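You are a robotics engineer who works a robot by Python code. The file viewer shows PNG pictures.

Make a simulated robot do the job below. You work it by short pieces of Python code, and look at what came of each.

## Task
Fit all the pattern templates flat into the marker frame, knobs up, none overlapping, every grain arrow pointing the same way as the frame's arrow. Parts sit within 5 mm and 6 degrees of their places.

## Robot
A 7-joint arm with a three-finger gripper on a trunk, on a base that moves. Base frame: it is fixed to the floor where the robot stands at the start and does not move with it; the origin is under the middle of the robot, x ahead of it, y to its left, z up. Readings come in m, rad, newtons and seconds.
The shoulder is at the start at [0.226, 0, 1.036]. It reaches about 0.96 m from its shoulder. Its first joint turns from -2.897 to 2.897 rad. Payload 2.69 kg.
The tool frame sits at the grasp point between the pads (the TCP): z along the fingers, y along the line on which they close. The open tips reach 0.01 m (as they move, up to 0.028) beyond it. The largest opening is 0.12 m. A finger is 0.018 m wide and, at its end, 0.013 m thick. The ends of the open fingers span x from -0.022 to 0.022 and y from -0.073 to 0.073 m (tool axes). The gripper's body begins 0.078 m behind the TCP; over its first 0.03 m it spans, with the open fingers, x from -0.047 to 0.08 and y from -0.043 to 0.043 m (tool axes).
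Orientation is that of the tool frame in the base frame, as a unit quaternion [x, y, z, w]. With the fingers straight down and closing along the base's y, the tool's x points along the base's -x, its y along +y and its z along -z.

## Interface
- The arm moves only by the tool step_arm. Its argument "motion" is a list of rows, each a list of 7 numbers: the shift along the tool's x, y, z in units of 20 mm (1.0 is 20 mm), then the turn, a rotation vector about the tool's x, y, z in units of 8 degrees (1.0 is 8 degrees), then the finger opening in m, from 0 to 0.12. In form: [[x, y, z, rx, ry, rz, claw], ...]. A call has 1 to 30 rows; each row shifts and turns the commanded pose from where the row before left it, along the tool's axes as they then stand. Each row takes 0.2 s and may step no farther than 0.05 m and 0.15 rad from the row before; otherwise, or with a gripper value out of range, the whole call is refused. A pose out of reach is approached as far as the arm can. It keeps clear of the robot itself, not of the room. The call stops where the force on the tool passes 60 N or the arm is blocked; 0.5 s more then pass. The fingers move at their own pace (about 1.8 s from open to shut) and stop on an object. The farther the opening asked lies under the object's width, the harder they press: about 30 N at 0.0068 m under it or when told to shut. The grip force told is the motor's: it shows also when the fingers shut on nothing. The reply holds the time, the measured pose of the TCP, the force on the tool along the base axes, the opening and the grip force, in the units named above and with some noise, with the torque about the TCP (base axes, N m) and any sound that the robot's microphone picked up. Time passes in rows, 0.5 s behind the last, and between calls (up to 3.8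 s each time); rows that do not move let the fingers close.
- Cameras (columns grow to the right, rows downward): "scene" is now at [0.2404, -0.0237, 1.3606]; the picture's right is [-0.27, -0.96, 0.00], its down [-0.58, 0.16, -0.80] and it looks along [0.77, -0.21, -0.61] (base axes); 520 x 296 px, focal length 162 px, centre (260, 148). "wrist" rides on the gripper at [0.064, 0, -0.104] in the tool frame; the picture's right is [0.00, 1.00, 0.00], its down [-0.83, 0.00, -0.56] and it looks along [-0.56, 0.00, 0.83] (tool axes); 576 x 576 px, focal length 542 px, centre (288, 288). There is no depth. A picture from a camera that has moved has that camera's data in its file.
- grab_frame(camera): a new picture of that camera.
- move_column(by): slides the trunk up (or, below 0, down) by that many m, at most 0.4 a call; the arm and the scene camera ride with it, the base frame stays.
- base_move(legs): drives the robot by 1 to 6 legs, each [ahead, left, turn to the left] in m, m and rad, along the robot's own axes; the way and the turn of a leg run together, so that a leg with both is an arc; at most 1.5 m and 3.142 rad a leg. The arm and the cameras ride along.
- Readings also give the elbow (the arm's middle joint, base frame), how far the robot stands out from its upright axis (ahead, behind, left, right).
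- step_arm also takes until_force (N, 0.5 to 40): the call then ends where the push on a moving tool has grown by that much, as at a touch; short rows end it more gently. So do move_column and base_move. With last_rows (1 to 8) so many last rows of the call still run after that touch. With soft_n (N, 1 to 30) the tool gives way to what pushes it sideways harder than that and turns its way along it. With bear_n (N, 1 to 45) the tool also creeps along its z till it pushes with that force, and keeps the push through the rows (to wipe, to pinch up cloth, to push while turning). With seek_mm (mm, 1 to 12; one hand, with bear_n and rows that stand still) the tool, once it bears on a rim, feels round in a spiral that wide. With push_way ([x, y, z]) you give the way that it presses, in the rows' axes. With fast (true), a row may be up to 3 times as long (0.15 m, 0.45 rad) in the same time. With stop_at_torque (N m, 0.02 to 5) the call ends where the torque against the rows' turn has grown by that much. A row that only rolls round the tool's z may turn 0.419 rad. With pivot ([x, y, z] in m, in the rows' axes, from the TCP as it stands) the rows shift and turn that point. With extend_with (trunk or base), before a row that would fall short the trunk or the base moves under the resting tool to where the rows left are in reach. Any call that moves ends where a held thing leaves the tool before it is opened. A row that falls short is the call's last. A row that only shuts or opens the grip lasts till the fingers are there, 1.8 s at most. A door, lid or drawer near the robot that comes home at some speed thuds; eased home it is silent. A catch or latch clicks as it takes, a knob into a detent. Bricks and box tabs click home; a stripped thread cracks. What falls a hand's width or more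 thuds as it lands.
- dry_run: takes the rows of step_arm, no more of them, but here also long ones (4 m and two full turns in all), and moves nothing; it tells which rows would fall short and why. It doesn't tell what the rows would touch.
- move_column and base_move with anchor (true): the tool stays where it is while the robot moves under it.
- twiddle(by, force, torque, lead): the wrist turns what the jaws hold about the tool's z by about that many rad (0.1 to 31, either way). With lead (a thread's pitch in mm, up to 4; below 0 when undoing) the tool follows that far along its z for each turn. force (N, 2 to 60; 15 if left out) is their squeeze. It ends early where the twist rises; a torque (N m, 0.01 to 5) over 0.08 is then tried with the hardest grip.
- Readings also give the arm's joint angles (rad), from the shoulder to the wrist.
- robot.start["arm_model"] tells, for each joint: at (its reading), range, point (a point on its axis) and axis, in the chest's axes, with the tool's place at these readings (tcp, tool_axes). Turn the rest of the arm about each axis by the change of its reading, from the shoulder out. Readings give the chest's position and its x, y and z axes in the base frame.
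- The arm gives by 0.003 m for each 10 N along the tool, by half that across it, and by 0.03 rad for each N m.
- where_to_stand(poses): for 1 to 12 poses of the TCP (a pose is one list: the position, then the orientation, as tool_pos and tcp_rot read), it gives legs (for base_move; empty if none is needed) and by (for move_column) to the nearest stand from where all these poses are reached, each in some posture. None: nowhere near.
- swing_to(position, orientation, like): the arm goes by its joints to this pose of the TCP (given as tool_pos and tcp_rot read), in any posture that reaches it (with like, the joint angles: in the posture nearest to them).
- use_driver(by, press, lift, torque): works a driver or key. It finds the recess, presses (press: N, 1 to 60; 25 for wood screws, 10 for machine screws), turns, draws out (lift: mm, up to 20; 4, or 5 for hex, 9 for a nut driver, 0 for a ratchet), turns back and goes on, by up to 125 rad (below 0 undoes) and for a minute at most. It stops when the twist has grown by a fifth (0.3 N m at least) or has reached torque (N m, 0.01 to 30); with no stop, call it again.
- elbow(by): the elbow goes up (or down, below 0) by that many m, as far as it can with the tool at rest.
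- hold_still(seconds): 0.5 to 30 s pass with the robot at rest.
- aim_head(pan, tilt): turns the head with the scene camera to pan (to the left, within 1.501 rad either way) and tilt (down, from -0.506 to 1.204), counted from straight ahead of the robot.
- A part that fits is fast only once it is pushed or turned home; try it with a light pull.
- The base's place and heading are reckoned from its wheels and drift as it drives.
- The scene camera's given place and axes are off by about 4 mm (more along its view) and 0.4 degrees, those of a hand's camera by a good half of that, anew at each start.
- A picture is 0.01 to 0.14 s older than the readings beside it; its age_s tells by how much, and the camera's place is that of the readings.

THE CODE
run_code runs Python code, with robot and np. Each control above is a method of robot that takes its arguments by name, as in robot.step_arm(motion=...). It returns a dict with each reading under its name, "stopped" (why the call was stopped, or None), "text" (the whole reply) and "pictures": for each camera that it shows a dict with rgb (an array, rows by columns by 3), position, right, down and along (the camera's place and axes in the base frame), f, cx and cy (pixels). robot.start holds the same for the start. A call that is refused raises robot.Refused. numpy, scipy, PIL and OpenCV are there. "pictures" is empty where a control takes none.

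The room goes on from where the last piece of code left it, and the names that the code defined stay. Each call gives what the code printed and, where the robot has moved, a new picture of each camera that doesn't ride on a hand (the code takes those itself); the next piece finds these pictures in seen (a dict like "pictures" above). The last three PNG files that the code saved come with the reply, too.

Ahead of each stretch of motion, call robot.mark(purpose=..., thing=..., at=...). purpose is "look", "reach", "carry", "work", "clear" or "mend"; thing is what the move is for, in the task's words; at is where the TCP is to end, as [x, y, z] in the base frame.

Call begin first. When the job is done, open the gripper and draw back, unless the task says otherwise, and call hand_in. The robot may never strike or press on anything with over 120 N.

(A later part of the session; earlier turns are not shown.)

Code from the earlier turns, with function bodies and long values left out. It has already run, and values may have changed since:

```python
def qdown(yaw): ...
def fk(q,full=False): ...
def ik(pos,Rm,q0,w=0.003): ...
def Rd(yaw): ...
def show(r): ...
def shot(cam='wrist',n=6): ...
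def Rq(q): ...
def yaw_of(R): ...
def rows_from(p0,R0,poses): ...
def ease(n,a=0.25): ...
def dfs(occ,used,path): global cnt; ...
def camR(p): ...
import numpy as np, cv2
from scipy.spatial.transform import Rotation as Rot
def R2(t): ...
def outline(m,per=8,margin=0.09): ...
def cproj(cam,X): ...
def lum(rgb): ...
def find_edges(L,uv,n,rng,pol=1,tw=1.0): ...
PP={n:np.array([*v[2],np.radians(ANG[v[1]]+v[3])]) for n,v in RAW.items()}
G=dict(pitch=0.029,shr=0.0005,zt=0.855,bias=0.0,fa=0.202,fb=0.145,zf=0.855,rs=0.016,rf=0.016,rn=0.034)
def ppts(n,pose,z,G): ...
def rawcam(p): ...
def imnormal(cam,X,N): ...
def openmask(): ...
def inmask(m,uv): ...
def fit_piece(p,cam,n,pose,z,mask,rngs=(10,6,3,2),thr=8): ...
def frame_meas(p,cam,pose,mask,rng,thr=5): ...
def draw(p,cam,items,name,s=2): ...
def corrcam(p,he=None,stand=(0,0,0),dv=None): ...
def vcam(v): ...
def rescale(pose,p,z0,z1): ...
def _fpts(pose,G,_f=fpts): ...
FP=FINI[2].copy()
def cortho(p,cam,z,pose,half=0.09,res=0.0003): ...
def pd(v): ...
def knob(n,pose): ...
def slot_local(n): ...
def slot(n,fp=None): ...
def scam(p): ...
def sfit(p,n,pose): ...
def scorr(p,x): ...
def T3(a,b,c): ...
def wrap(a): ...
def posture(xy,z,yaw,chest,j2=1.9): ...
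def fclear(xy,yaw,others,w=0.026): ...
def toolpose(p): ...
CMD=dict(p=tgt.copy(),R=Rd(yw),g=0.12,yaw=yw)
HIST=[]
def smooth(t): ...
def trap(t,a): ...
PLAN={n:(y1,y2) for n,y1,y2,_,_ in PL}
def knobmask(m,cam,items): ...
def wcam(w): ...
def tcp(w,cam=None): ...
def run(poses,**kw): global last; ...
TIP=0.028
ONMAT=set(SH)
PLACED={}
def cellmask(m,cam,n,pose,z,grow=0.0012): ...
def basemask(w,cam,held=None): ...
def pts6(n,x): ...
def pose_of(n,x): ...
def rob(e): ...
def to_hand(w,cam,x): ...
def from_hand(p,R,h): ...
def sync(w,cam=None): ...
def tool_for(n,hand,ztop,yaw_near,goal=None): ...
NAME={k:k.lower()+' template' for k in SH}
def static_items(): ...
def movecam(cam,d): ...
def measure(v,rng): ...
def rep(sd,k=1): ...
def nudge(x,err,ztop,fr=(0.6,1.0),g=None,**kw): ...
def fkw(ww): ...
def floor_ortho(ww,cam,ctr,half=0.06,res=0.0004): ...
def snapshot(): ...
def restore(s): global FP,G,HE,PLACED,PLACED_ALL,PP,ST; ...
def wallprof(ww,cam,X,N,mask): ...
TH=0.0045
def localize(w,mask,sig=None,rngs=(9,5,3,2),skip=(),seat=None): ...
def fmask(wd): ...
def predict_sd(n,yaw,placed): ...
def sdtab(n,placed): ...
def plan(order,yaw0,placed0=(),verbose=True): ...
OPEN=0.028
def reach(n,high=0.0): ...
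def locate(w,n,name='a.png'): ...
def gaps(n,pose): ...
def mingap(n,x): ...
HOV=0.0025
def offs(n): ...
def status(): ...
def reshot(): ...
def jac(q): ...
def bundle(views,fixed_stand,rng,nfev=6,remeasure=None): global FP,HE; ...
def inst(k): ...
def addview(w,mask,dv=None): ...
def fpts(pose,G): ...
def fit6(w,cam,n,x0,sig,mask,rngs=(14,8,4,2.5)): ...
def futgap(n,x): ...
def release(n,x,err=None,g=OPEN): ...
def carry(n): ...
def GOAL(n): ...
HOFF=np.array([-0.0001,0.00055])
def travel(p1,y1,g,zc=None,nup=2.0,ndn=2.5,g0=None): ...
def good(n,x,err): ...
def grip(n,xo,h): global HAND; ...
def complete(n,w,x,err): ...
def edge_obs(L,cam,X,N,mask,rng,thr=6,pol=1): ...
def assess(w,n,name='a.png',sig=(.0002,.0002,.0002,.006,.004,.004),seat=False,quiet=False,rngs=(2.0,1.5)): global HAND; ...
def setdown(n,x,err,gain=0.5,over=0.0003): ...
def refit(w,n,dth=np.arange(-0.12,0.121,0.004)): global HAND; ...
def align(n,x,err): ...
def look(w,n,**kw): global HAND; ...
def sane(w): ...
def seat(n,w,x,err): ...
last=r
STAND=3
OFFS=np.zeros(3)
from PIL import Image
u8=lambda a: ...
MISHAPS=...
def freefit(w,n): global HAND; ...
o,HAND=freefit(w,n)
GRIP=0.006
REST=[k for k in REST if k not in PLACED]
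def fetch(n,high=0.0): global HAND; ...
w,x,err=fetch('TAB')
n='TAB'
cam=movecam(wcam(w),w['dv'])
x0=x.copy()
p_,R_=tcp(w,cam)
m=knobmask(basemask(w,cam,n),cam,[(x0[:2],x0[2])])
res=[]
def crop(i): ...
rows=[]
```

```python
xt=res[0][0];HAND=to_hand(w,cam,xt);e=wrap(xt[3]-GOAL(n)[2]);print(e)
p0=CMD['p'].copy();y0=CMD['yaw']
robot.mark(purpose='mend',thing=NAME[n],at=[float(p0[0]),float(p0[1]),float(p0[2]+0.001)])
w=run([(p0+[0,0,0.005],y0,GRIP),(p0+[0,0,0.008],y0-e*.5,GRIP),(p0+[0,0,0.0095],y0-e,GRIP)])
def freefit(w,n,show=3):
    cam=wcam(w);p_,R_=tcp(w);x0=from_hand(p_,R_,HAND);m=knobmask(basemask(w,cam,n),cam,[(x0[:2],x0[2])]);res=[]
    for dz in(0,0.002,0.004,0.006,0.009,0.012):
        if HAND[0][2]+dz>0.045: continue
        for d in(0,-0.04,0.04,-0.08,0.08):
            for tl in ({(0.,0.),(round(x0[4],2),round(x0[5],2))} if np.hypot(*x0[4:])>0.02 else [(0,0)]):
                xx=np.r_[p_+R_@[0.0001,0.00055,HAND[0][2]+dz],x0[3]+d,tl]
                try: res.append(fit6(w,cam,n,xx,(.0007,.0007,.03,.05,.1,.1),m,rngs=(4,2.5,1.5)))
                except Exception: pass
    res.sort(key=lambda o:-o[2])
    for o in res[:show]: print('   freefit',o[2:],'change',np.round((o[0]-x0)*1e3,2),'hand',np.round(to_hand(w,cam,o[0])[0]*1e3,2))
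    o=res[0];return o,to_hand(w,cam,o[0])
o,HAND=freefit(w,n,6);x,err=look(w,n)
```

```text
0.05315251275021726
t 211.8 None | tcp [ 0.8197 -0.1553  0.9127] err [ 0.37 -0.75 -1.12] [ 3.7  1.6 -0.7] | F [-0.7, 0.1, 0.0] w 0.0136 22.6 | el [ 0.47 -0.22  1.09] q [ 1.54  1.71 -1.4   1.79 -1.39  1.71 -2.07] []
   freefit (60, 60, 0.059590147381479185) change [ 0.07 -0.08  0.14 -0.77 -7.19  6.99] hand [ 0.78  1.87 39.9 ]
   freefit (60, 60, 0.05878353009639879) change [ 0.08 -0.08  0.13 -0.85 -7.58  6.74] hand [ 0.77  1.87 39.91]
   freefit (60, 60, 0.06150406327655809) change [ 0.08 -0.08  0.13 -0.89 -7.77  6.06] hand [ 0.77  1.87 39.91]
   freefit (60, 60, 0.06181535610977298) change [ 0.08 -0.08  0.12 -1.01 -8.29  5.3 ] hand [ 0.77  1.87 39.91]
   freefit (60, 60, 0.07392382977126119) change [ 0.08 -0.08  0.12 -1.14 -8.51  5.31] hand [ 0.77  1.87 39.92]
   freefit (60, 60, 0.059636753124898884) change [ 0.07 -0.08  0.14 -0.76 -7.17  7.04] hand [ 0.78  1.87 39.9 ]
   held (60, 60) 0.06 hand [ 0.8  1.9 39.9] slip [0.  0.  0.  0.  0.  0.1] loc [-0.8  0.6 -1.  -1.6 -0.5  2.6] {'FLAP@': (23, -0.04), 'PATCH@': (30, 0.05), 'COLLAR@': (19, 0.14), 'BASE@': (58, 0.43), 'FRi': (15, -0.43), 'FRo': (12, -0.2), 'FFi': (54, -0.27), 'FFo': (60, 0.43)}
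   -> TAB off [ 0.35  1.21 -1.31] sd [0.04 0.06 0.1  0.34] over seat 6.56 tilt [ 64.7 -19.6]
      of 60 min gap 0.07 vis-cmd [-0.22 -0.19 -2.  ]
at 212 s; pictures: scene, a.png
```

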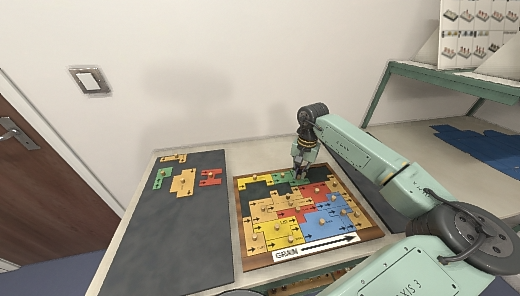

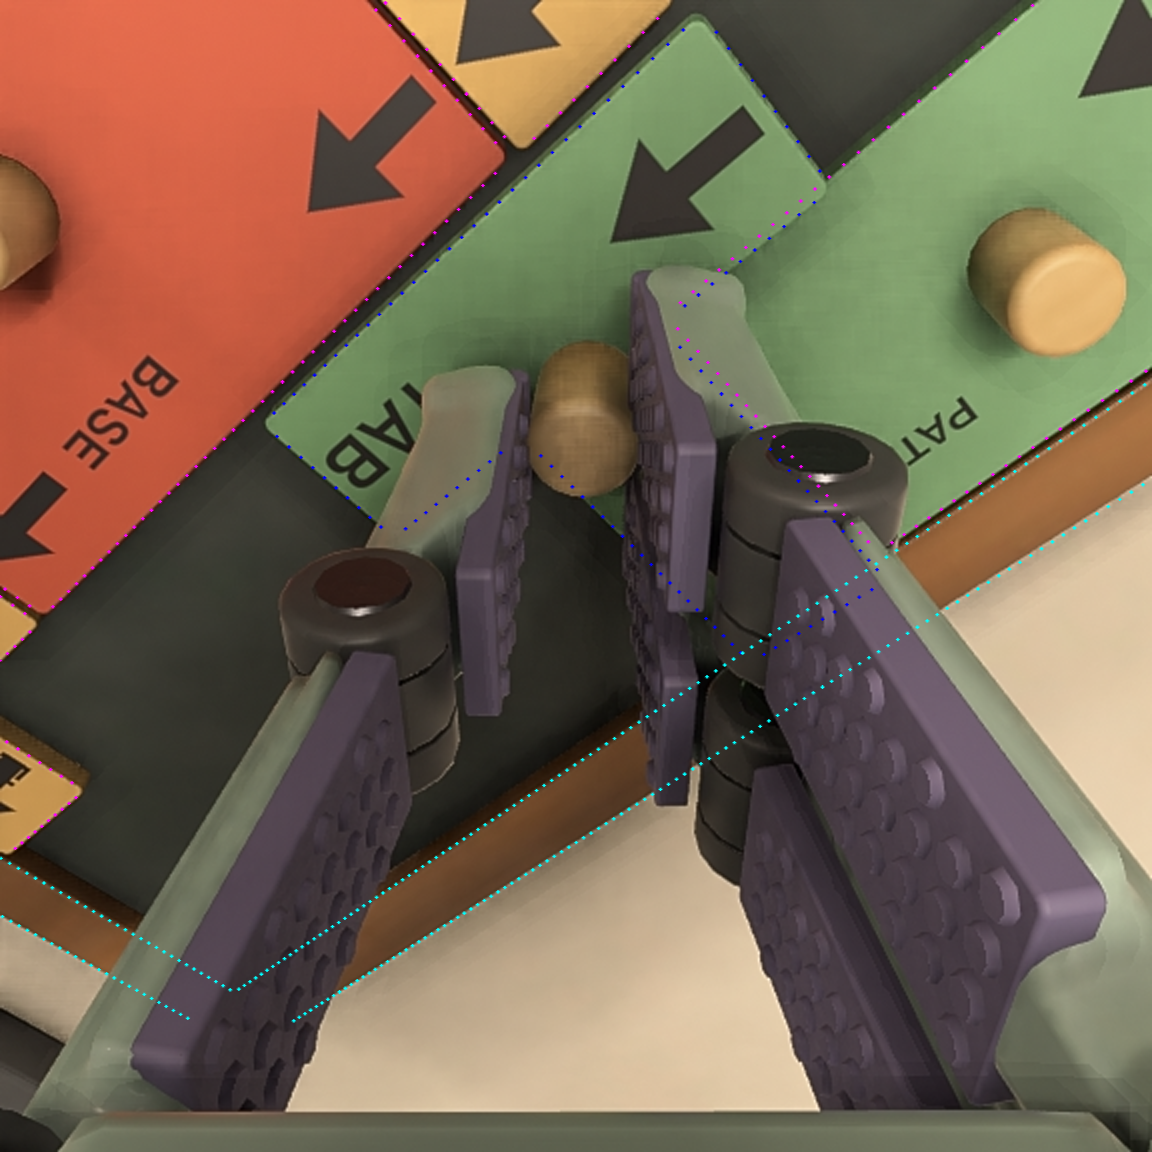

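```python
Rd0=Rd;TILT=np.zeros(3)
def Rd(y): return Rot.from_rotvec(TILT).as_matrix()@Rd0(y)
def runT(poses,**kw):
    """poses (p,yaw,g,tilt)"""
    global last,TILT
    rows=rows_from(CMD['p'],CMD['R'],[(np.array(p),Rot.from_rotvec(t).as_matrix()@Rd0(y),g) for p,y,g,t in poses])
    r=robot.step_arm(motion=rows,**kw);last=r
    p,y,g,TILT=poses[-1];CMD.update(p=np.array(p,float),R=Rd(y),g=g,yaw=y)
    w=shot(n=3);w['r']={k:v for k,v in r.items() if k!='pictures'};w['cmd']=dict(CMD);w['stand']=STAND;HIST.append(w);tp,tR=tcp(w)
    print('t %.1f'%r['time_s'],r['stopped'],'| tcp',tp,'err',np.round((tp-CMD['p'])*1e3,2),np.round(Rot.from_matrix(tR@CMD['R'].T).as_rotvec()*1e3,1),'| F',r['wrist_force'],'w',r['gripper_width'],r['grasp_force'])
    return w
def level(n,x,err,over=0.0068,gain=0.9):
    tv=-np.r_[x[4:6],0]*gain;p0=CMD['p'].copy();y0=CMD['yaw'];t0=TILT.copy();arm=Rd(y0)@HAND[0];foot=p0+arm;ps=[]
    e=err*[.85,.85,1 if abs(err[2])>0.003 else 0]
    for f in(0.6,1.0,1.0):
        ps.append((foot+np.r_[-e[:2],G['zp']+over-x[2]]*f-Rot.from_rotvec(tv*f).as_matrix()@arm,y0-e[2]*f,GRIP,t0+tv*f))
    return runT(ps)
w=level(n,x,err);x,err=look(w,n)
```

```text
t 212.5 None | tcp [ 0.8198 -0.1536  0.9124] err [ 0.06 -0.29 -1.69] [ 3.9 -1.3  0.9] | F [-0.1, 0.5, -0.7] w 0.0136 22.3
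   held (60, 60) 0.08 hand [ 0.8  1.9 39.9] slip [-0.  -0.  -0.   0.   0.6 -0.2] loc [-0.1  0.8 -0.2 -2.9 -0.4  1.7] {'FLAP@': (32, -0.12), 'PATCH@': (29, 0.06), 'COLLAR@': (19, 0.19), 'BASE@': (59, 0.47), 'FRi': (18, -0.46), 'FRo': (15, -0.13), 'FFi': (52, -0.27), 'FFo': (59, 0.34)}
   -> TAB off [ 0.47  0.57 -0.43] sd [0.03 0.06 0.1  0.34] over seat 7.03 tilt [ 6. -5.]
      of 60 min gap 0.69 vis-cmd [ 0.08  0.28 -1.76]
at 213 s; pictures: scene, a.png
```

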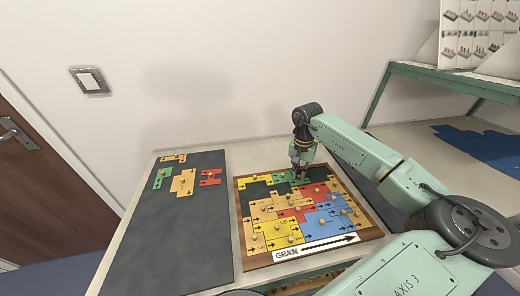

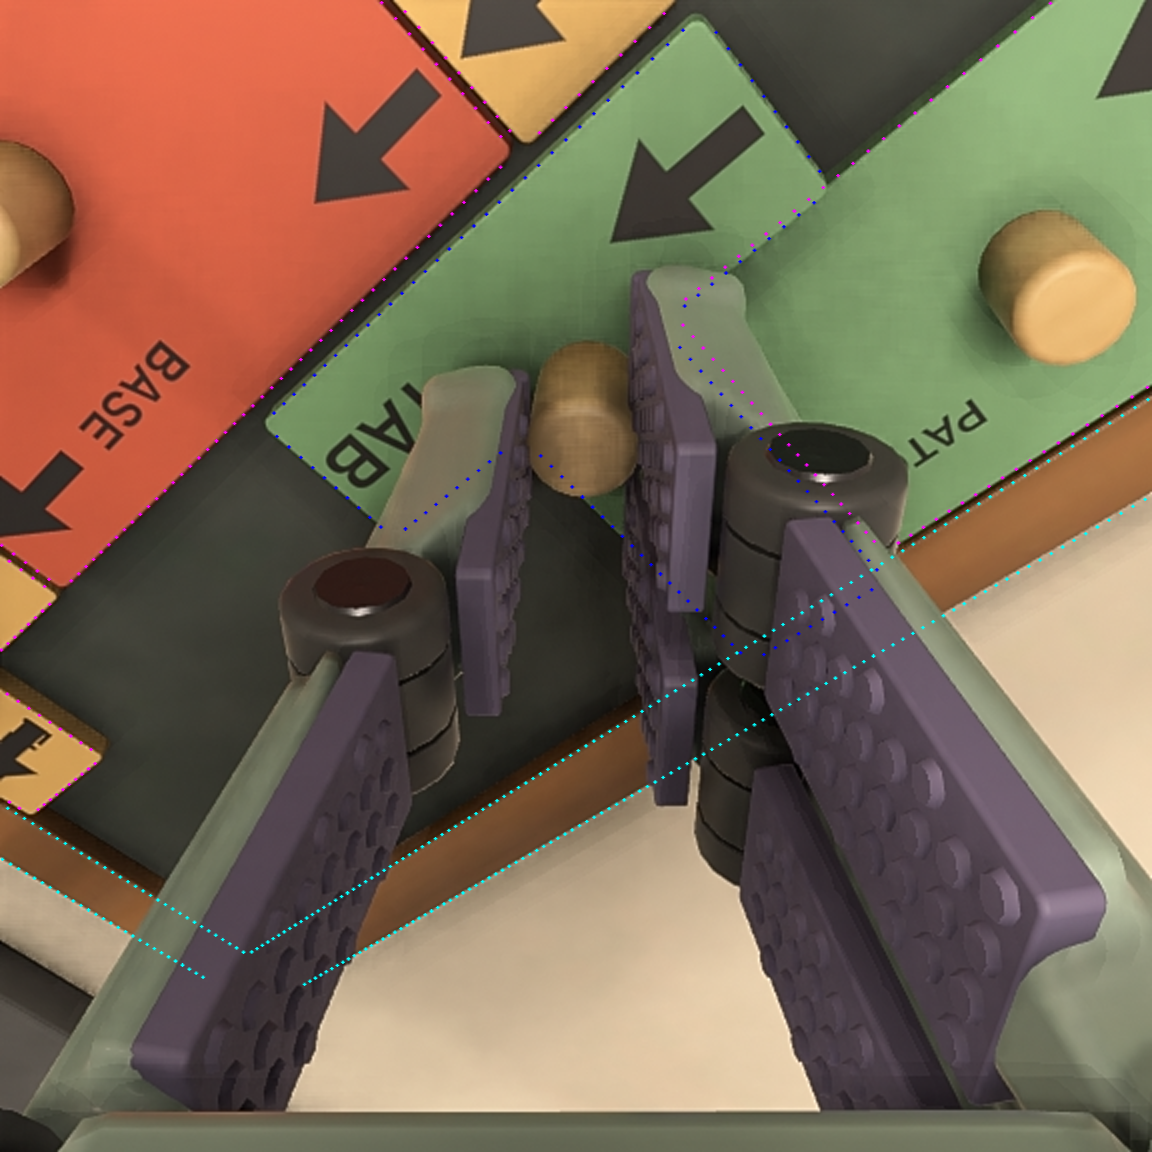

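```python
robot.mark(purpose='carry',thing=NAME[n],at=[float(CMD['p'][0]),float(CMD['p'][1]),float(CMD['p'][2]-0.0067)])
w,x,err,ok=complete('TAB',w,x,err); print(ok)
```

```text
t 213.5 None | tcp [ 0.8185 -0.154   0.9077] err [-0.86 -0.45  0.35] [4.2 0.5 1.5] | F [0.0, 0.2, -0.6] w 0.0136 22.3 | el [ 0.47 -0.21  1.1 ] q [ 1.53  1.73 -1.42  1.82 -1.43  1.71 -2.04] []
   held (57, 60) 0.11 hand [ 0.7  1.8 39.8] slip [ 0.  -0.1  0.1  0.5  2.5 -1.1] loc [ 0.2  0.6 -1.1 -2.3 -0.9  0.7] {'FLAP@': (28, -0.14), 'PATCH@': (36, 0.16), 'COLLAR@': (19, 0.32), 'BASE@': (59, 0.41), 'FRi': (16, -0.42), 'FRo': (13, -0.15), 'FFi': (53, -0.29), 'FFo': (58, 0.4)}
   -> TAB off [-0.6  -0.07 -0.4 ] sd [0.03 0.06 0.1  0.34] over seat 1.47 tilt [ 9.4 -4.8]
      of 60 min gap 0.92 vis-cmd [-0.51 -0.06 -0.64]
      future gap 1.41 goal-slot [-0.18  0.08 -0.45]
t 214.4 None | tcp [ 0.8193 -0.1538  0.9052] err [-0.02 -0.26 -0.97] [ 4.7 -0.2  2.6] | F [0.5, 0.5, 0.1] w 0.0276 0.0 | el [ 0.47 -0.21  1.09] q [ 1.53  1.72 -1.42  1.82 -1.43  1.71 -2.04] []
   released: change [ 0.04 -0.5   8.99] dv [-0.4  0.2 -0.3 -0.7 -0.4 -0.4] {'FLAP@': '26/26', 'PATCH@': '28/28', 'COLLAR@': '15/20', 'BASE@': '59/59', 'TAB@': '61/61', 'F': '143/147'}
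   placed: FLAP(0.0 -0.7 -3) STAY(-0.1 -0.2 2) BLUET(0.3 -0.6 4) BIGBLUE(0.1 -0.8 -3) WING(0.1 -0.0 2) LID(0.1 -0.2 2) CUFF(0.0 0.8 -2) TANU(-0.3 -0.8 2) FACING(0.3 0.3 -2) PATCH(0.5 -0.1 7) COLLAR(-0.2 -0.4 0) STRAP(-0.2 -0.5 4) COVER(0.1 -0.5 4) YOKE(-0.9 -0.4 2) BASE(-0.5 -0.4 5) TAB(-0.7 -0.4 8)
True
at 214 s; pictures: scene, a.png, r.png
```

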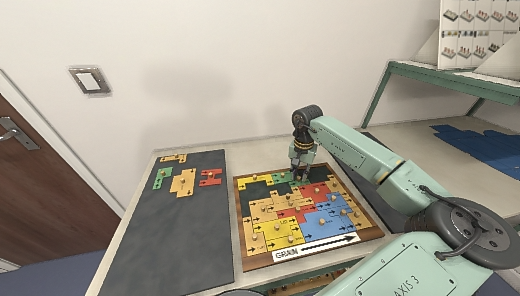

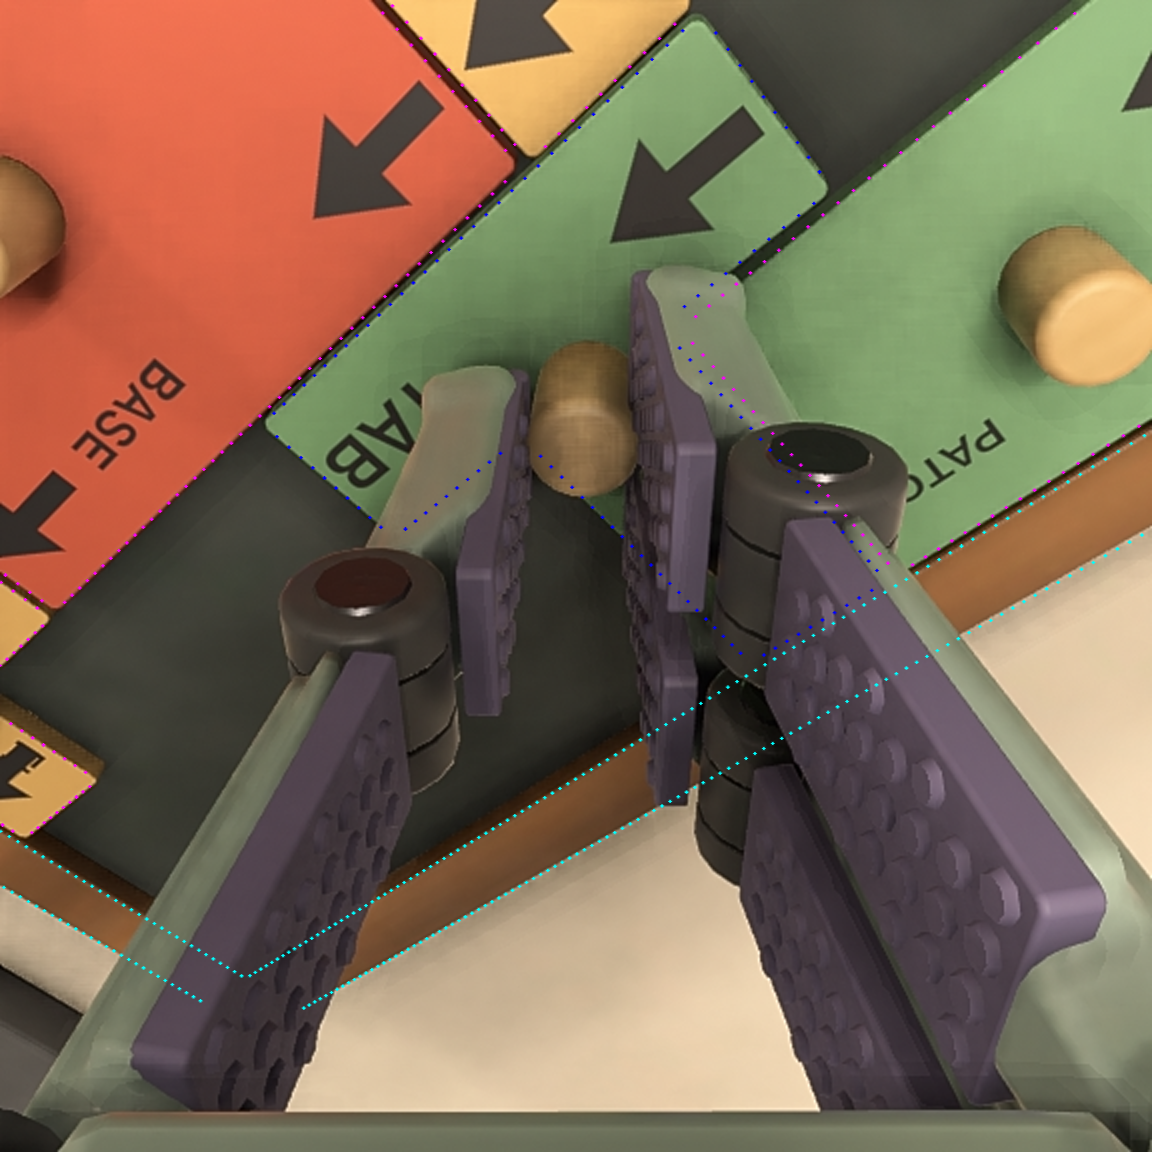

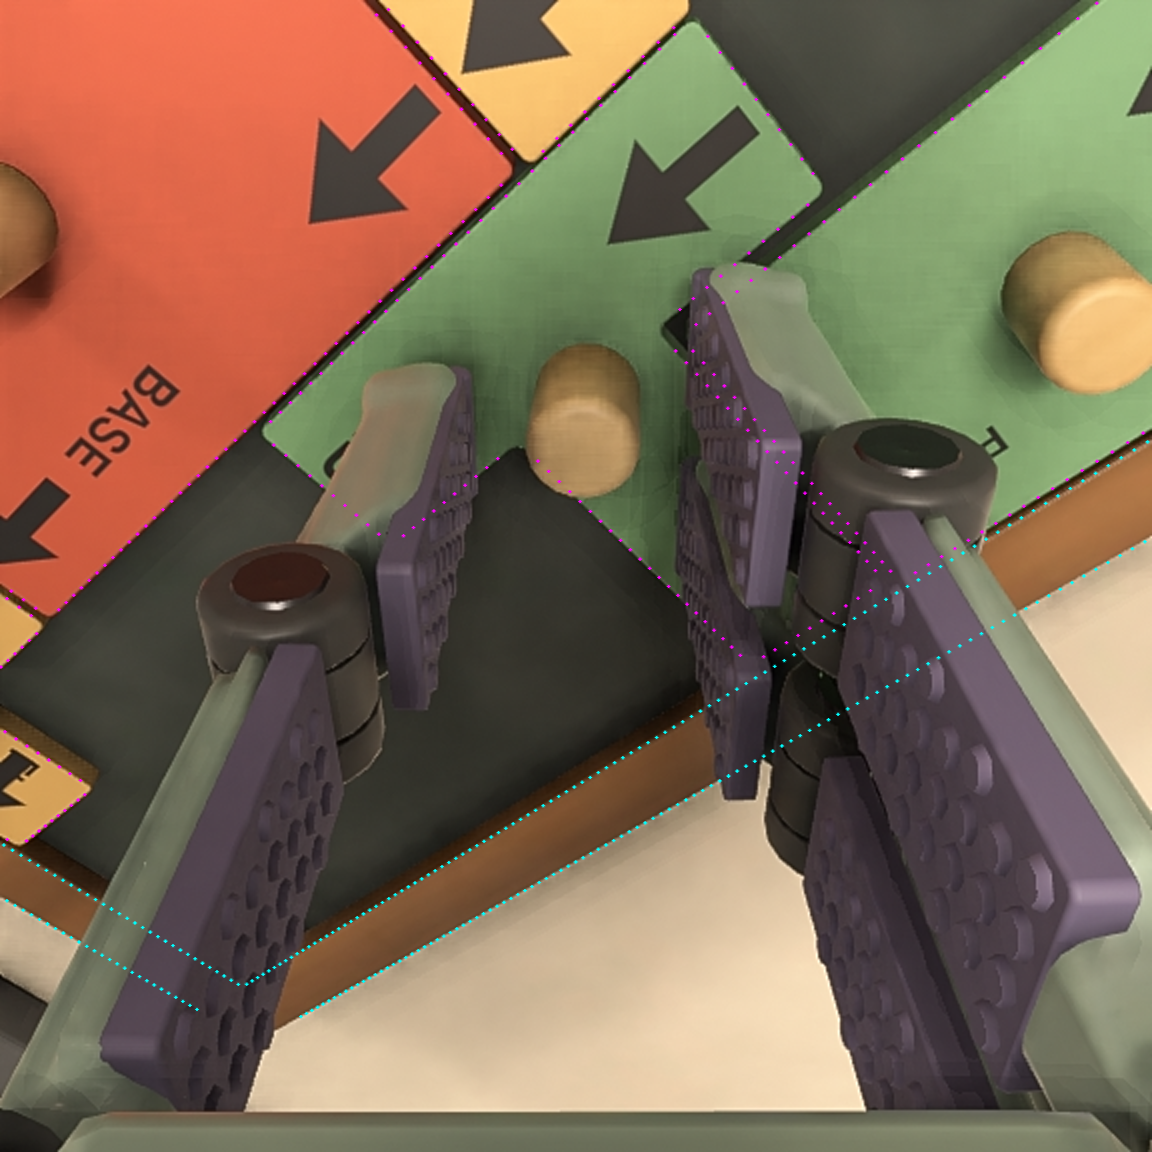

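```python
GRIP=0.0;GAP=0.0025;HOV0=HOV;print(HOV);HOV=0.0095;ZC=0.937
REST=[k for k in REST if k not in PLACED];plan(REST,CMD['yaw'],list(PLACED))
def reach(n,high=0.0):
    y=PLAN[n][0];a=knob(n,PP[n]);p1=np.r_[a-Rd0(y)[:2,:2]@HOFF,G['zt']+TIP+GAP+high]
    robot.mark(purpose='reach',thing=NAME[n],at=[float(p1[0]),float(p1[1]),float(p1[2]-high)])
    ps=travel(p1,y,OPEN,zc=ZC,nup=2.0,ndn=3 if high<0.01 else 1.5)
    if np.abs(TILT).max()==0: return run(ps)
    t0=TILT.copy();return runT([(p,y_,g,t0*(1-smooth(i/3.0)) if i<3 else np.zeros(3)) for i,(p,y_,g) in enumerate(ps)])
def carry(n):
    p1,y1=tool_for(n,HAND,G['zf']+TH+HOV,PLAN[n][1],GOAL(n));p1=p1-OFFS
    robot.mark(purpose='carry',thing=NAME[n],at=[float(p1[0]),float(p1[1]),float(p1[2]-HOV-0.006)])
    ONMAT.discard(n);ps=travel(p1,y1,GRIP,zc=ZC,nup=3.0,ndn=3)
    assert len(ps)<=30
    return run(ps)
ps=travel(np.r_[knob('FRONT',PP['FRONT']),0.9],PLAN['FRONT'][0],OPEN,zc=ZC,nup=2.0,ndn=3);print(len(ps),np.round(np.diff([CMD['yaw']]+[p[1] for p in ps]),3))
w,x,err=fetch('FRONT')
```

```text
0.0025
FRONT    -120 -30 65.9 41.6 0.05 -2.62 0.11
H        -30 -27 153.0 22.4 -1.69 -1.98 0.09
GREENP   -25 -118 76.4 14.3 -1.7 -0.62 0.11
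TANL     -70 19 1000.0 26.3 -1.32 -2.59 0.16
17 [ 0.    -0.009 -0.053 -0.1   -0.12  -0.12  -0.12  -0.12  -0.12  -0.12  -0.12  -0.12  -0.106 -0.06  -0.013  0.     0.   ]
t 218.2 None | tcp [0.9242 0.2867 0.8994] err [-1.61  0.61 -0.43] [3.8 2.4 2.9] | F [0.7, 0.2, -0.2] w 0.0276 0.0
   locate FRONT (118, 118) 0.07 vs map [-0.44  0.89 -0.54  0.08] in hand [ 0.66  1.55 30.61]
t 219.2 None | tcp [0.9242 0.2866 0.8994] err [-1.63  0.53 -0.44] [3.9 2.4 2.6] | F [0.4, 0.4, -0.1] w 0.0142 30.2 | el [ 0.73 -0.01  1.15] q [ 0.57  1.88 -1.6   1.68 -1.26  1.51  0.04] ['mean force: [-0.14, 0.21, -0.11]']
   gripped (121, 121) 0.07 hand [ 0.66  0.4  30.56] turned 18.2 tilt [ 0.  -1.3]
t 223.4 None | tcp [ 0.8287 -0.239   0.9092] err [-0.05  0.57 -1.7 ] [ 8.5  1.2 -1.9] | F [-0.3, 0.3, -1.4] w 0.0142 29.9 | el [ 0.47 -0.21  1.08] q [ 1.53  1.69 -1.42  1.55 -1.45  1.72 -2.57] []
   held (121, 121) 0.06 hand [ 0.6  0.5 30.6] slip [ 0.1  0.  -0.1  0.1 -0.2  1.4] loc [-0.3 -1.5 -0.4 -1.2 -1.1 -0.1] {'FLAP@': (38, 0.11), 'BASE@': (21, -0.13), 'TAB@': (17, 0.21), 'FRi': (16, 0.07), 'FRo': (29, -0.06), 'FFo': (36, 0.06)}
   -> FRONT off [-0.2  -0.84 -1.89] sd [0.02 0.04 0.07 0.48] over seat 12.90 tilt [10.7 -2.6]
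      of 121 min gap 0.14 vis-cmd [-0.28 -1.07 -1.95]
at 223 s; pictures: scene, g.png, a.png
```

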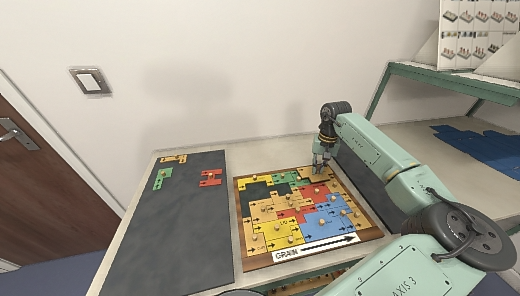

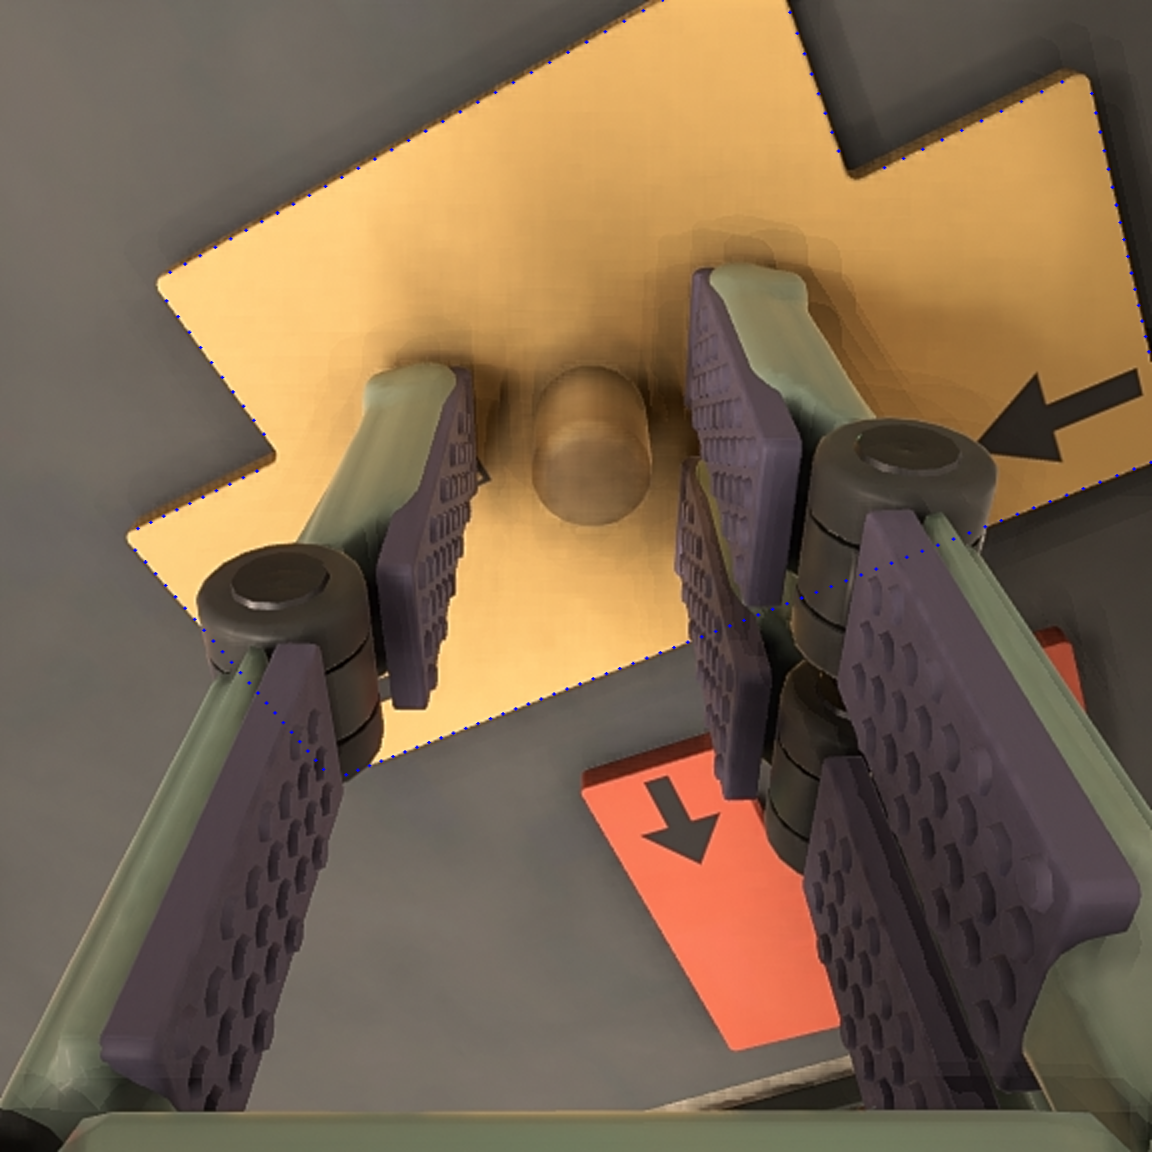

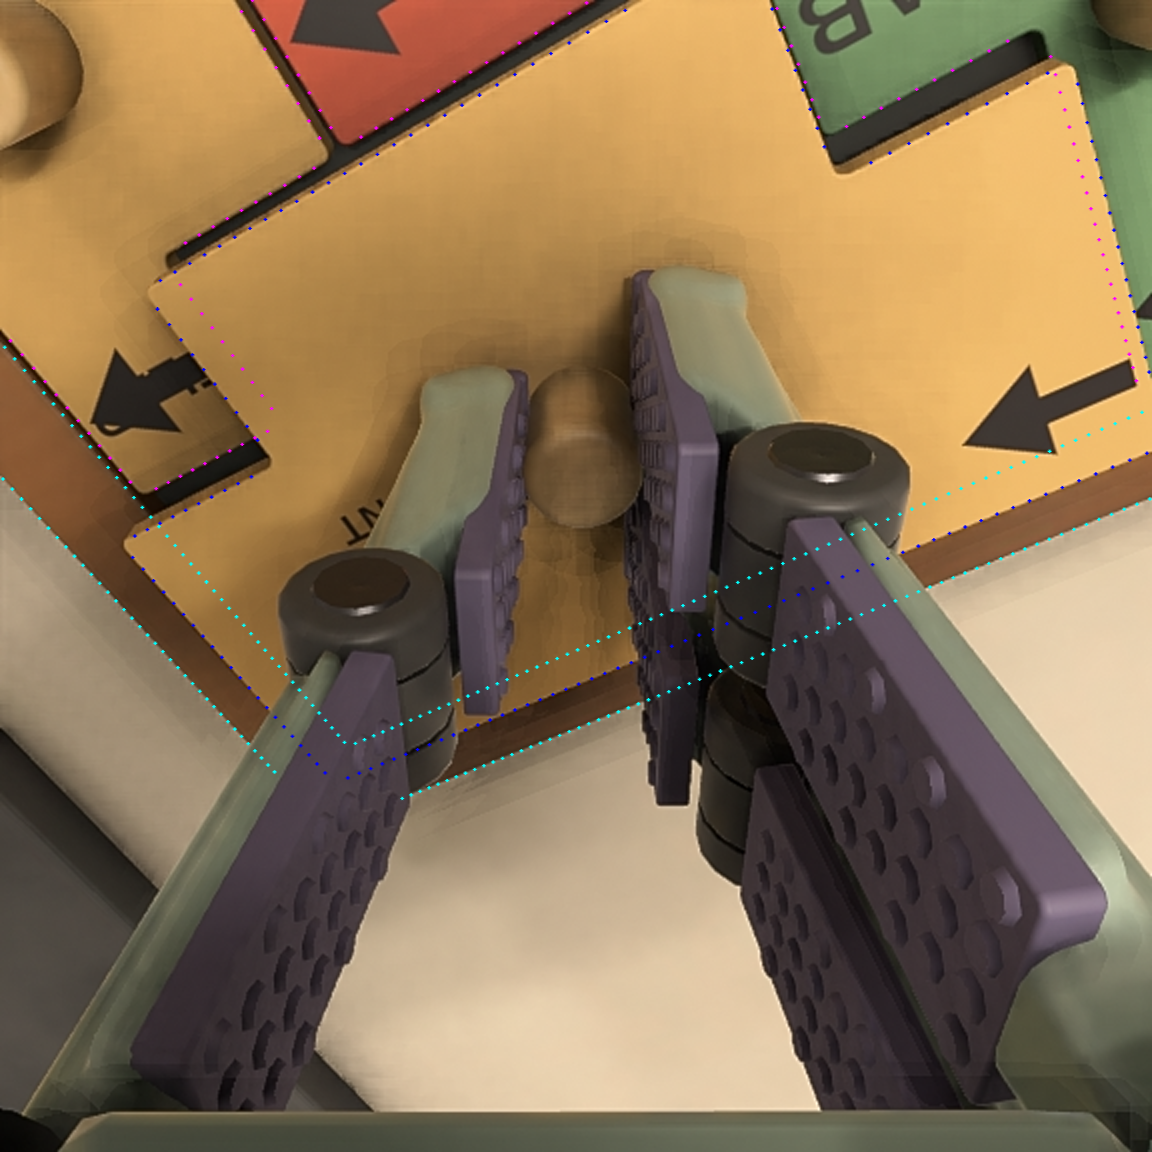

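```python
w,x,err,ok=complete('FRONT',w,x,err); print(ok)
```

```text
t 224.0 None | tcp [ 0.8284 -0.2383  0.9019] err [-0.52  0.54 -3.08] [ 8.9  2.5 -1.2] | F [-0.4, 1.1, -0.4] w 0.0142 29.9 | el [ 0.47 -0.22  1.08] q [ 1.53  1.68 -1.43  1.55 -1.45  1.72 -2.56] []
   held (121, 121) 0.05 hand [ 0.6  0.4 30.7] slip [-0.  -0.  -0.  -0.   0.1 -0.6] loc [ 0.6 -0.5  1.2 -0.4 -0.1  0.2] {'FLAP@': (37, 0.06), 'BASE@': (23, -0.07), 'TAB@': (10, 0.13), 'FRi': (12, 0.07), 'FRo': (27, -0.0), 'FFo': (38, -0.05)}
   -> FRONT off [ 0.24  1.01 -1.  ] sd [0.02 0.06 0.1  0.46] over seat 7.01 tilt [12.  -0.9]
      of 121 min gap 0.01 vis-cmd [ 0.06  0.04 -1.91]
t 224.5 None | tcp [ 0.8287 -0.2391  0.903 ] err [-0.09  0.3  -1.96] [ 7.7  1.2 -1.7] | F [-0.2, 0.0, -0.2] w 0.0142 29.9 | el [ 0.47 -0.22  1.08] q [ 1.53  1.68 -1.43  1.55 -1.45  1.72 -2.56] []
   held (121, 121) 0.05 hand [ 0.6  0.5 30.7] slip [ 0.   0.  -0.  -0.  -0.2  0.1] loc [-0.1 -0.8 -0.2 -0.3 -0.9 -0.3] {'FLAP@': (38, 0.12), 'BASE@': (23, -0.18), 'TAB@': (16, 0.22), 'FRi': (13, 0.02), 'FRo': (27, -0.04), 'FFo': (38, 0.01)}
   -> FRONT off [ 0.03 -0.09 -2.1 ] sd [0.02 0.05 0.08 0.47] over seat 6.77 tilt [10.6 -2.9]
      of 121 min gap 0.90 vis-cmd [-0.09 -0.51 -2.13]
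t 225.5 None | tcp [ 0.828  -0.2394  0.8967] err [-0.56 -0.02 -1.77] [ 8.7  4.1 -1.4] | F [0.4, -1.6, -1.0] w 0.0142 29.9 | el [ 0.47 -0.21  1.08] q [ 1.53  1.67 -1.44  1.56 -1.46  1.71 -2.56] []
   held (121, 121) 0.08 hand [ 0.6  0.5 30.6] slip [ 0.  -0.   0.   0.8 -0.3 -0.4] loc [ 0.5  0.1 -0.2 -1.6 -1.7 -0.7] {'FLAP@': (38, 0.13), 'BASE@': (24, -0.08), 'TAB@': (33, 0.1), 'FRi': (28, -0.07), 'FRo': (25, 0.03), 'FFi': (31, 0.28), 'FFo': (38, 0.47)}
   -> FRONT off [-0.04  0.36 -1.33] sd [0.02 0.02 0.04 0.43] over seat 0.66 tilt [10.  -1.2]
      of 121 min gap 0.67 vis-cmd [ 0.09 -0.08 -1.81]
      future gap 2.00 goal-slot [-0.29 -0.13  4.04]
t 226.3 None | tcp [ 0.8279 -0.2394  0.8967] err [-0.65 -0.02 -1.77] [ 8.7  3.9 -1.4] | F [-0.2, 0.2, -0.3] w 0.0281 0.0 | el [ 0.47 -0.21  1.08] q [ 1.53  1.67 -1.44  1.56 -1.46  1.71 -2.56] ['mean force: [-0.07, -0.09, -0.26]']
   released: change [ 0.44 -0.18 -0.71] dv [ 0.5  0.3  0.1 -0.8 -0.7  0.5] {'FLAP@': '47/47', 'BASE@': '24/24', 'TAB@': '34/34', 'FRONT@': '123/123', 'F': '97/116'}
   placed: FLAP(0.0 -0.7 -3) STAY(-0.1 -0.2 2) BLUET(0.3 -0.6 4) BIGBLUE(0.1 -0.8 -3) WING(0.1 -0.0 2) LID(0.1 -0.2 2) CUFF(0.0 0.8 -2) TANU(-0.3 -0.8 2) FACING(0.3 0.3 -2) PATCH(0.5 -0.0 7) COLLAR(-0.2 -0.4 0) STRAP(-0.2 -0.5 4) COVER(0.1 -0.5 4) YOKE(-0.9 -0.4 2) BASE(-0.5 -0.4 5) TAB(-0.7 -0.3 8) FRONT(0.1 0.0 2)
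True
at 226 s; pictures: scene, a.png, r.png
```

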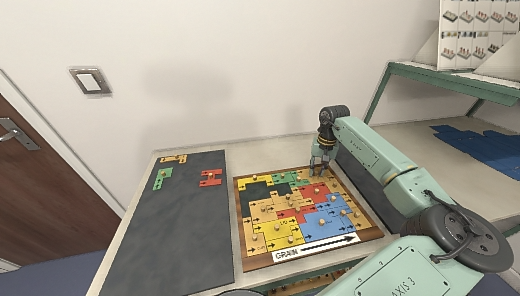

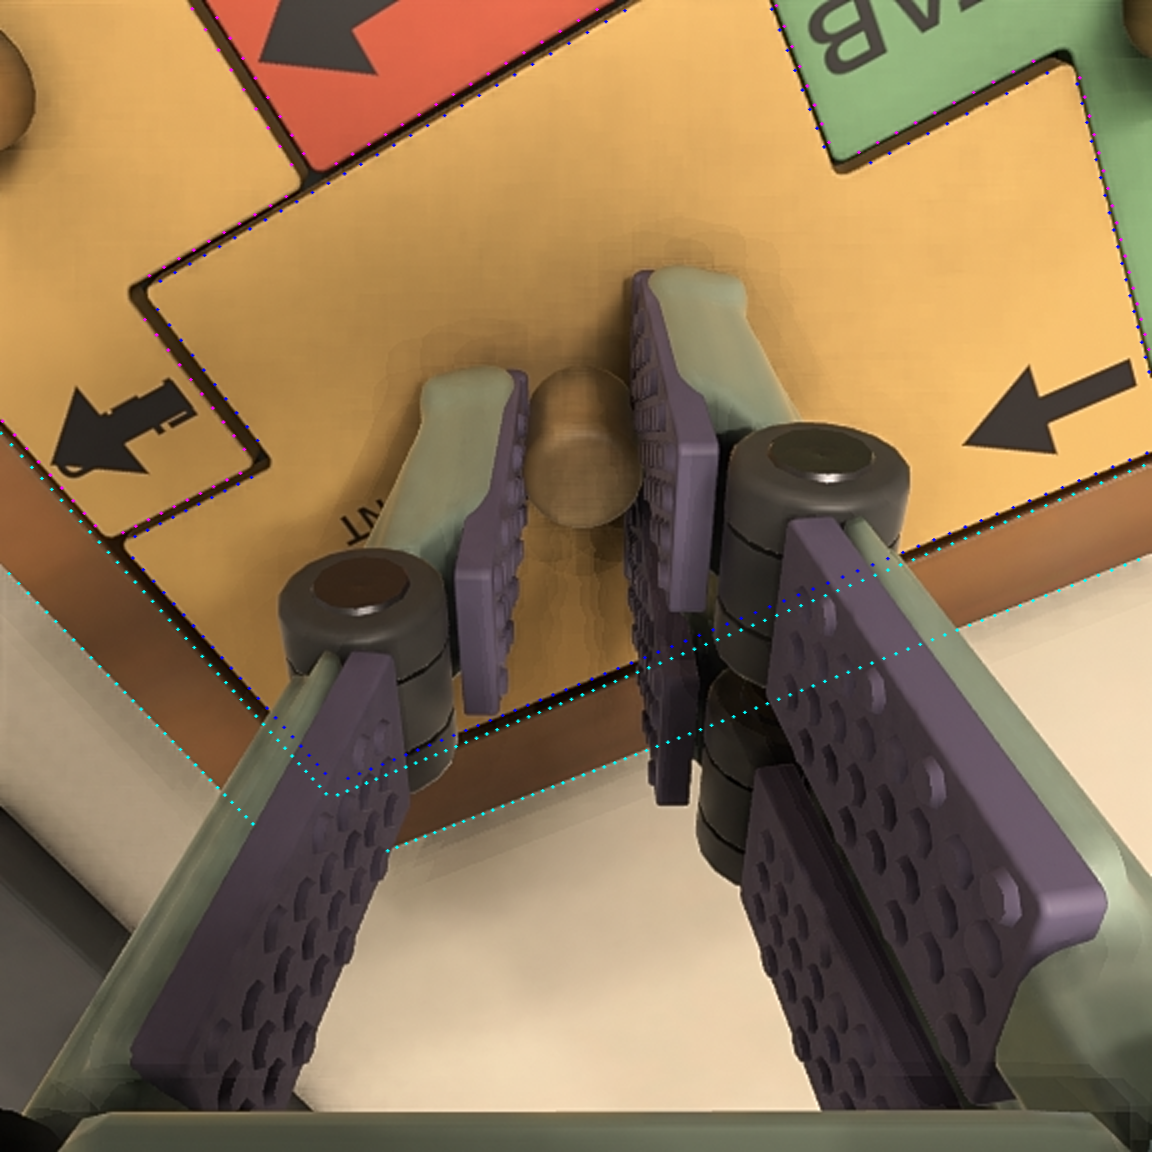

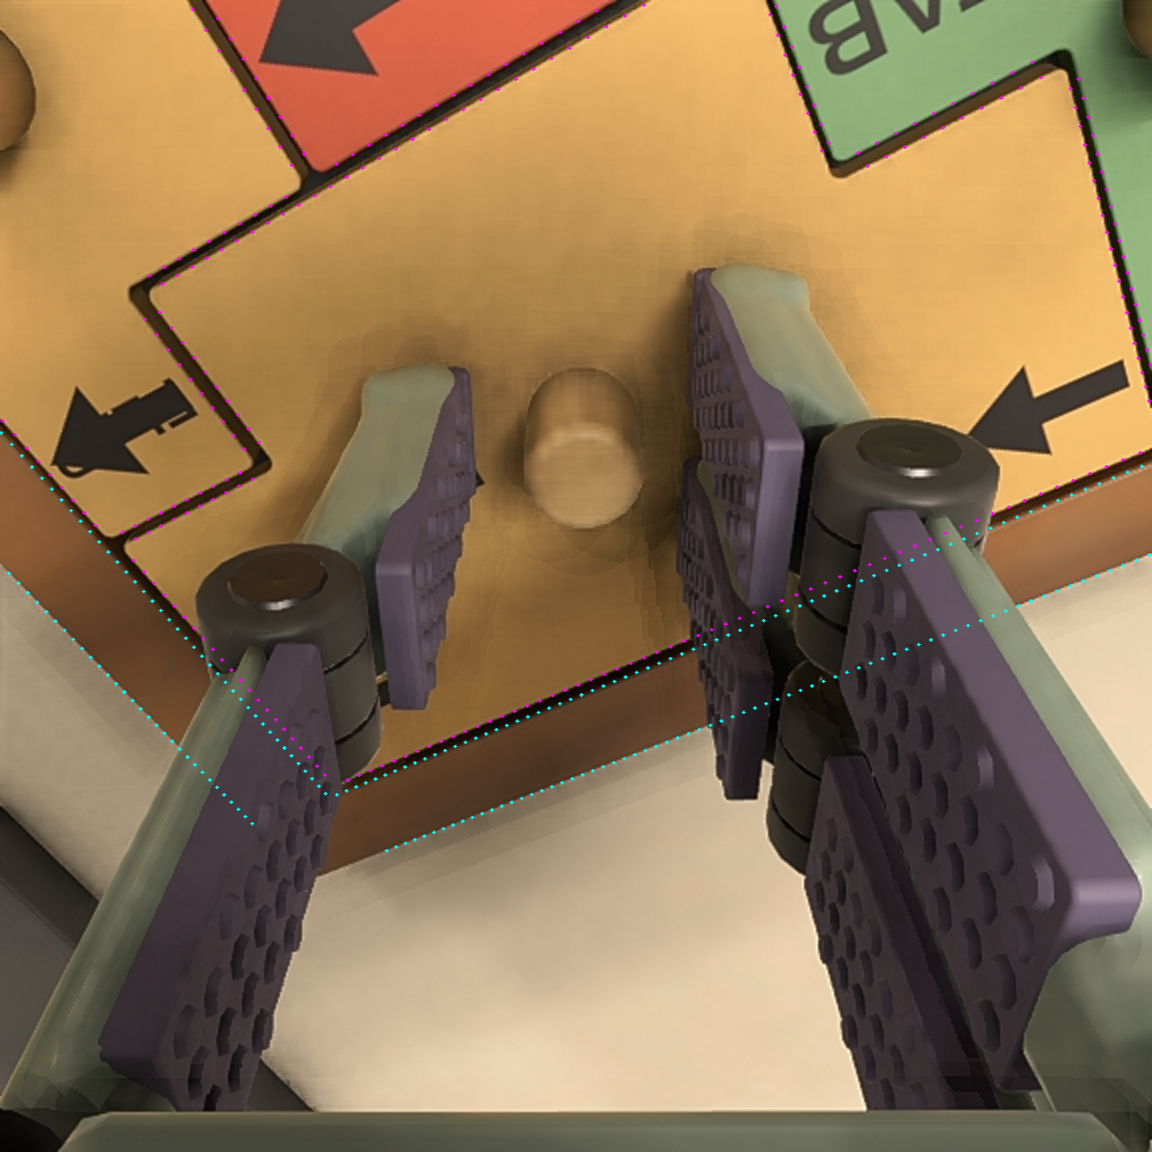

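```python
def seat(n,w,x,err):
    addview(w,w['mask'],w['dv'])
    for k in range(4):
        if not sane(w): print('NOT SANE');return w,x,err,False
        hi=x[2]-G['zp']>0.0095
        if not hi and mingap(n,x)>0.00025 and np.abs(err[:2]).max()<0.0013: break
        if k==3: print('not aligned');return w,x,err,False
        w,x,err=align(n,x,err*([0.6,0.6,1] if np.abs(err[:2]).max()<0.0015 else 0.9))
    w,x,err=setdown(n,x,err);print('      future gap %.2f'%(futgap(n,x)*1e3),'goal-slot',np.round((GOAL(n)-slot(n))*1e3,2))
    return w,x,err,sane(w) and x[2]-G['zp']<0.0018 and last['stopped'] is None
REST=[k for k in REST if k not in PLACED];plan(REST,CMD['yaw'],list(PLACED))
w,x,err=fetch('H')
```

```text
H        -30 -27 153.4 22.4 -1.69 -1.98 0.09
GREENP   -25 -118 76.4 14.3 -1.7 -0.62 0.11
TANL     -70 19 1000.0 26.4 -1.32 -2.59 0.16
t 229.9 None | tcp [0.9257 0.1787 0.9001] err [-0.15 -0.39  0.32] [ 2.3  1.8 -2.6] | F [-0.2, 0.0, 0.1] w 0.0281 0.0 | el [ 0.69 -0.09  1.11] q [ 0.82  1.78 -1.49  1.76 -1.35  1.61 -1.66] []
   locate H (88, 89) 0.05 vs map [ 1.44  0.44  0.5  -0.24] in hand [-1.13  2.03 30.31]
t 230.8 None | tcp [0.9265 0.1794 0.9   ] err [-0.47 -0.2   0.17] [ 3.5  2.1 -4.3] | F [-0.1, -0.3, -1.1] w 0.0137 29.4 | el [ 0.69 -0.09  1.11] q [ 0.81  1.78 -1.49  1.76 -1.35  1.61 -1.66] []
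   gripped (89, 89) 0.06 hand [-0.21  0.58 31.38] turned 32.9 tilt [-0.5 -1.2]
t 233.6 None | tcp [0.8147 0.0134 0.9115] err [-0.55 -0.59 -0.23] [ 0.4 -1.2  1.7] | F [-0.5, -0.1, -0.9] w 0.0137 29.9 | el [ 0.53 -0.2   1.1 ] q [ 1.37  1.74 -1.36  2.08 -1.32  1.67 -1.9 ] []
   held (63, 66) 0.08 hand [-0.2  0.6 31.4] slip [ 0.   0.   0.   2.7 -1.3  1. ] loc [ 0.2  0.5  0.3  0.2  1.2 -0.4] {'TANU@': (40, 0.16), 'FACING@': (69, 0.05), 'PATCH@': (40, 0.54), 'COLLAR@': (25, 0.65), 'STRAP@': (5, 0.02), 'TAB@': (13, 0.06), 'FLi': (43, -0.13), 'FFi': (56, 0.1), 'FFo': (52, 0.21)}
   -> H off [-0.47  0.01  4.06] sd [0.03 0.04 0.05 0.36] over seat 14.91 tilt [-4.5 -2.5]
      of 89 min gap 1.11 vis-cmd [-0.49 -0.06 -0.02]
at 234 s; pictures: scene, g.png, a.png
```

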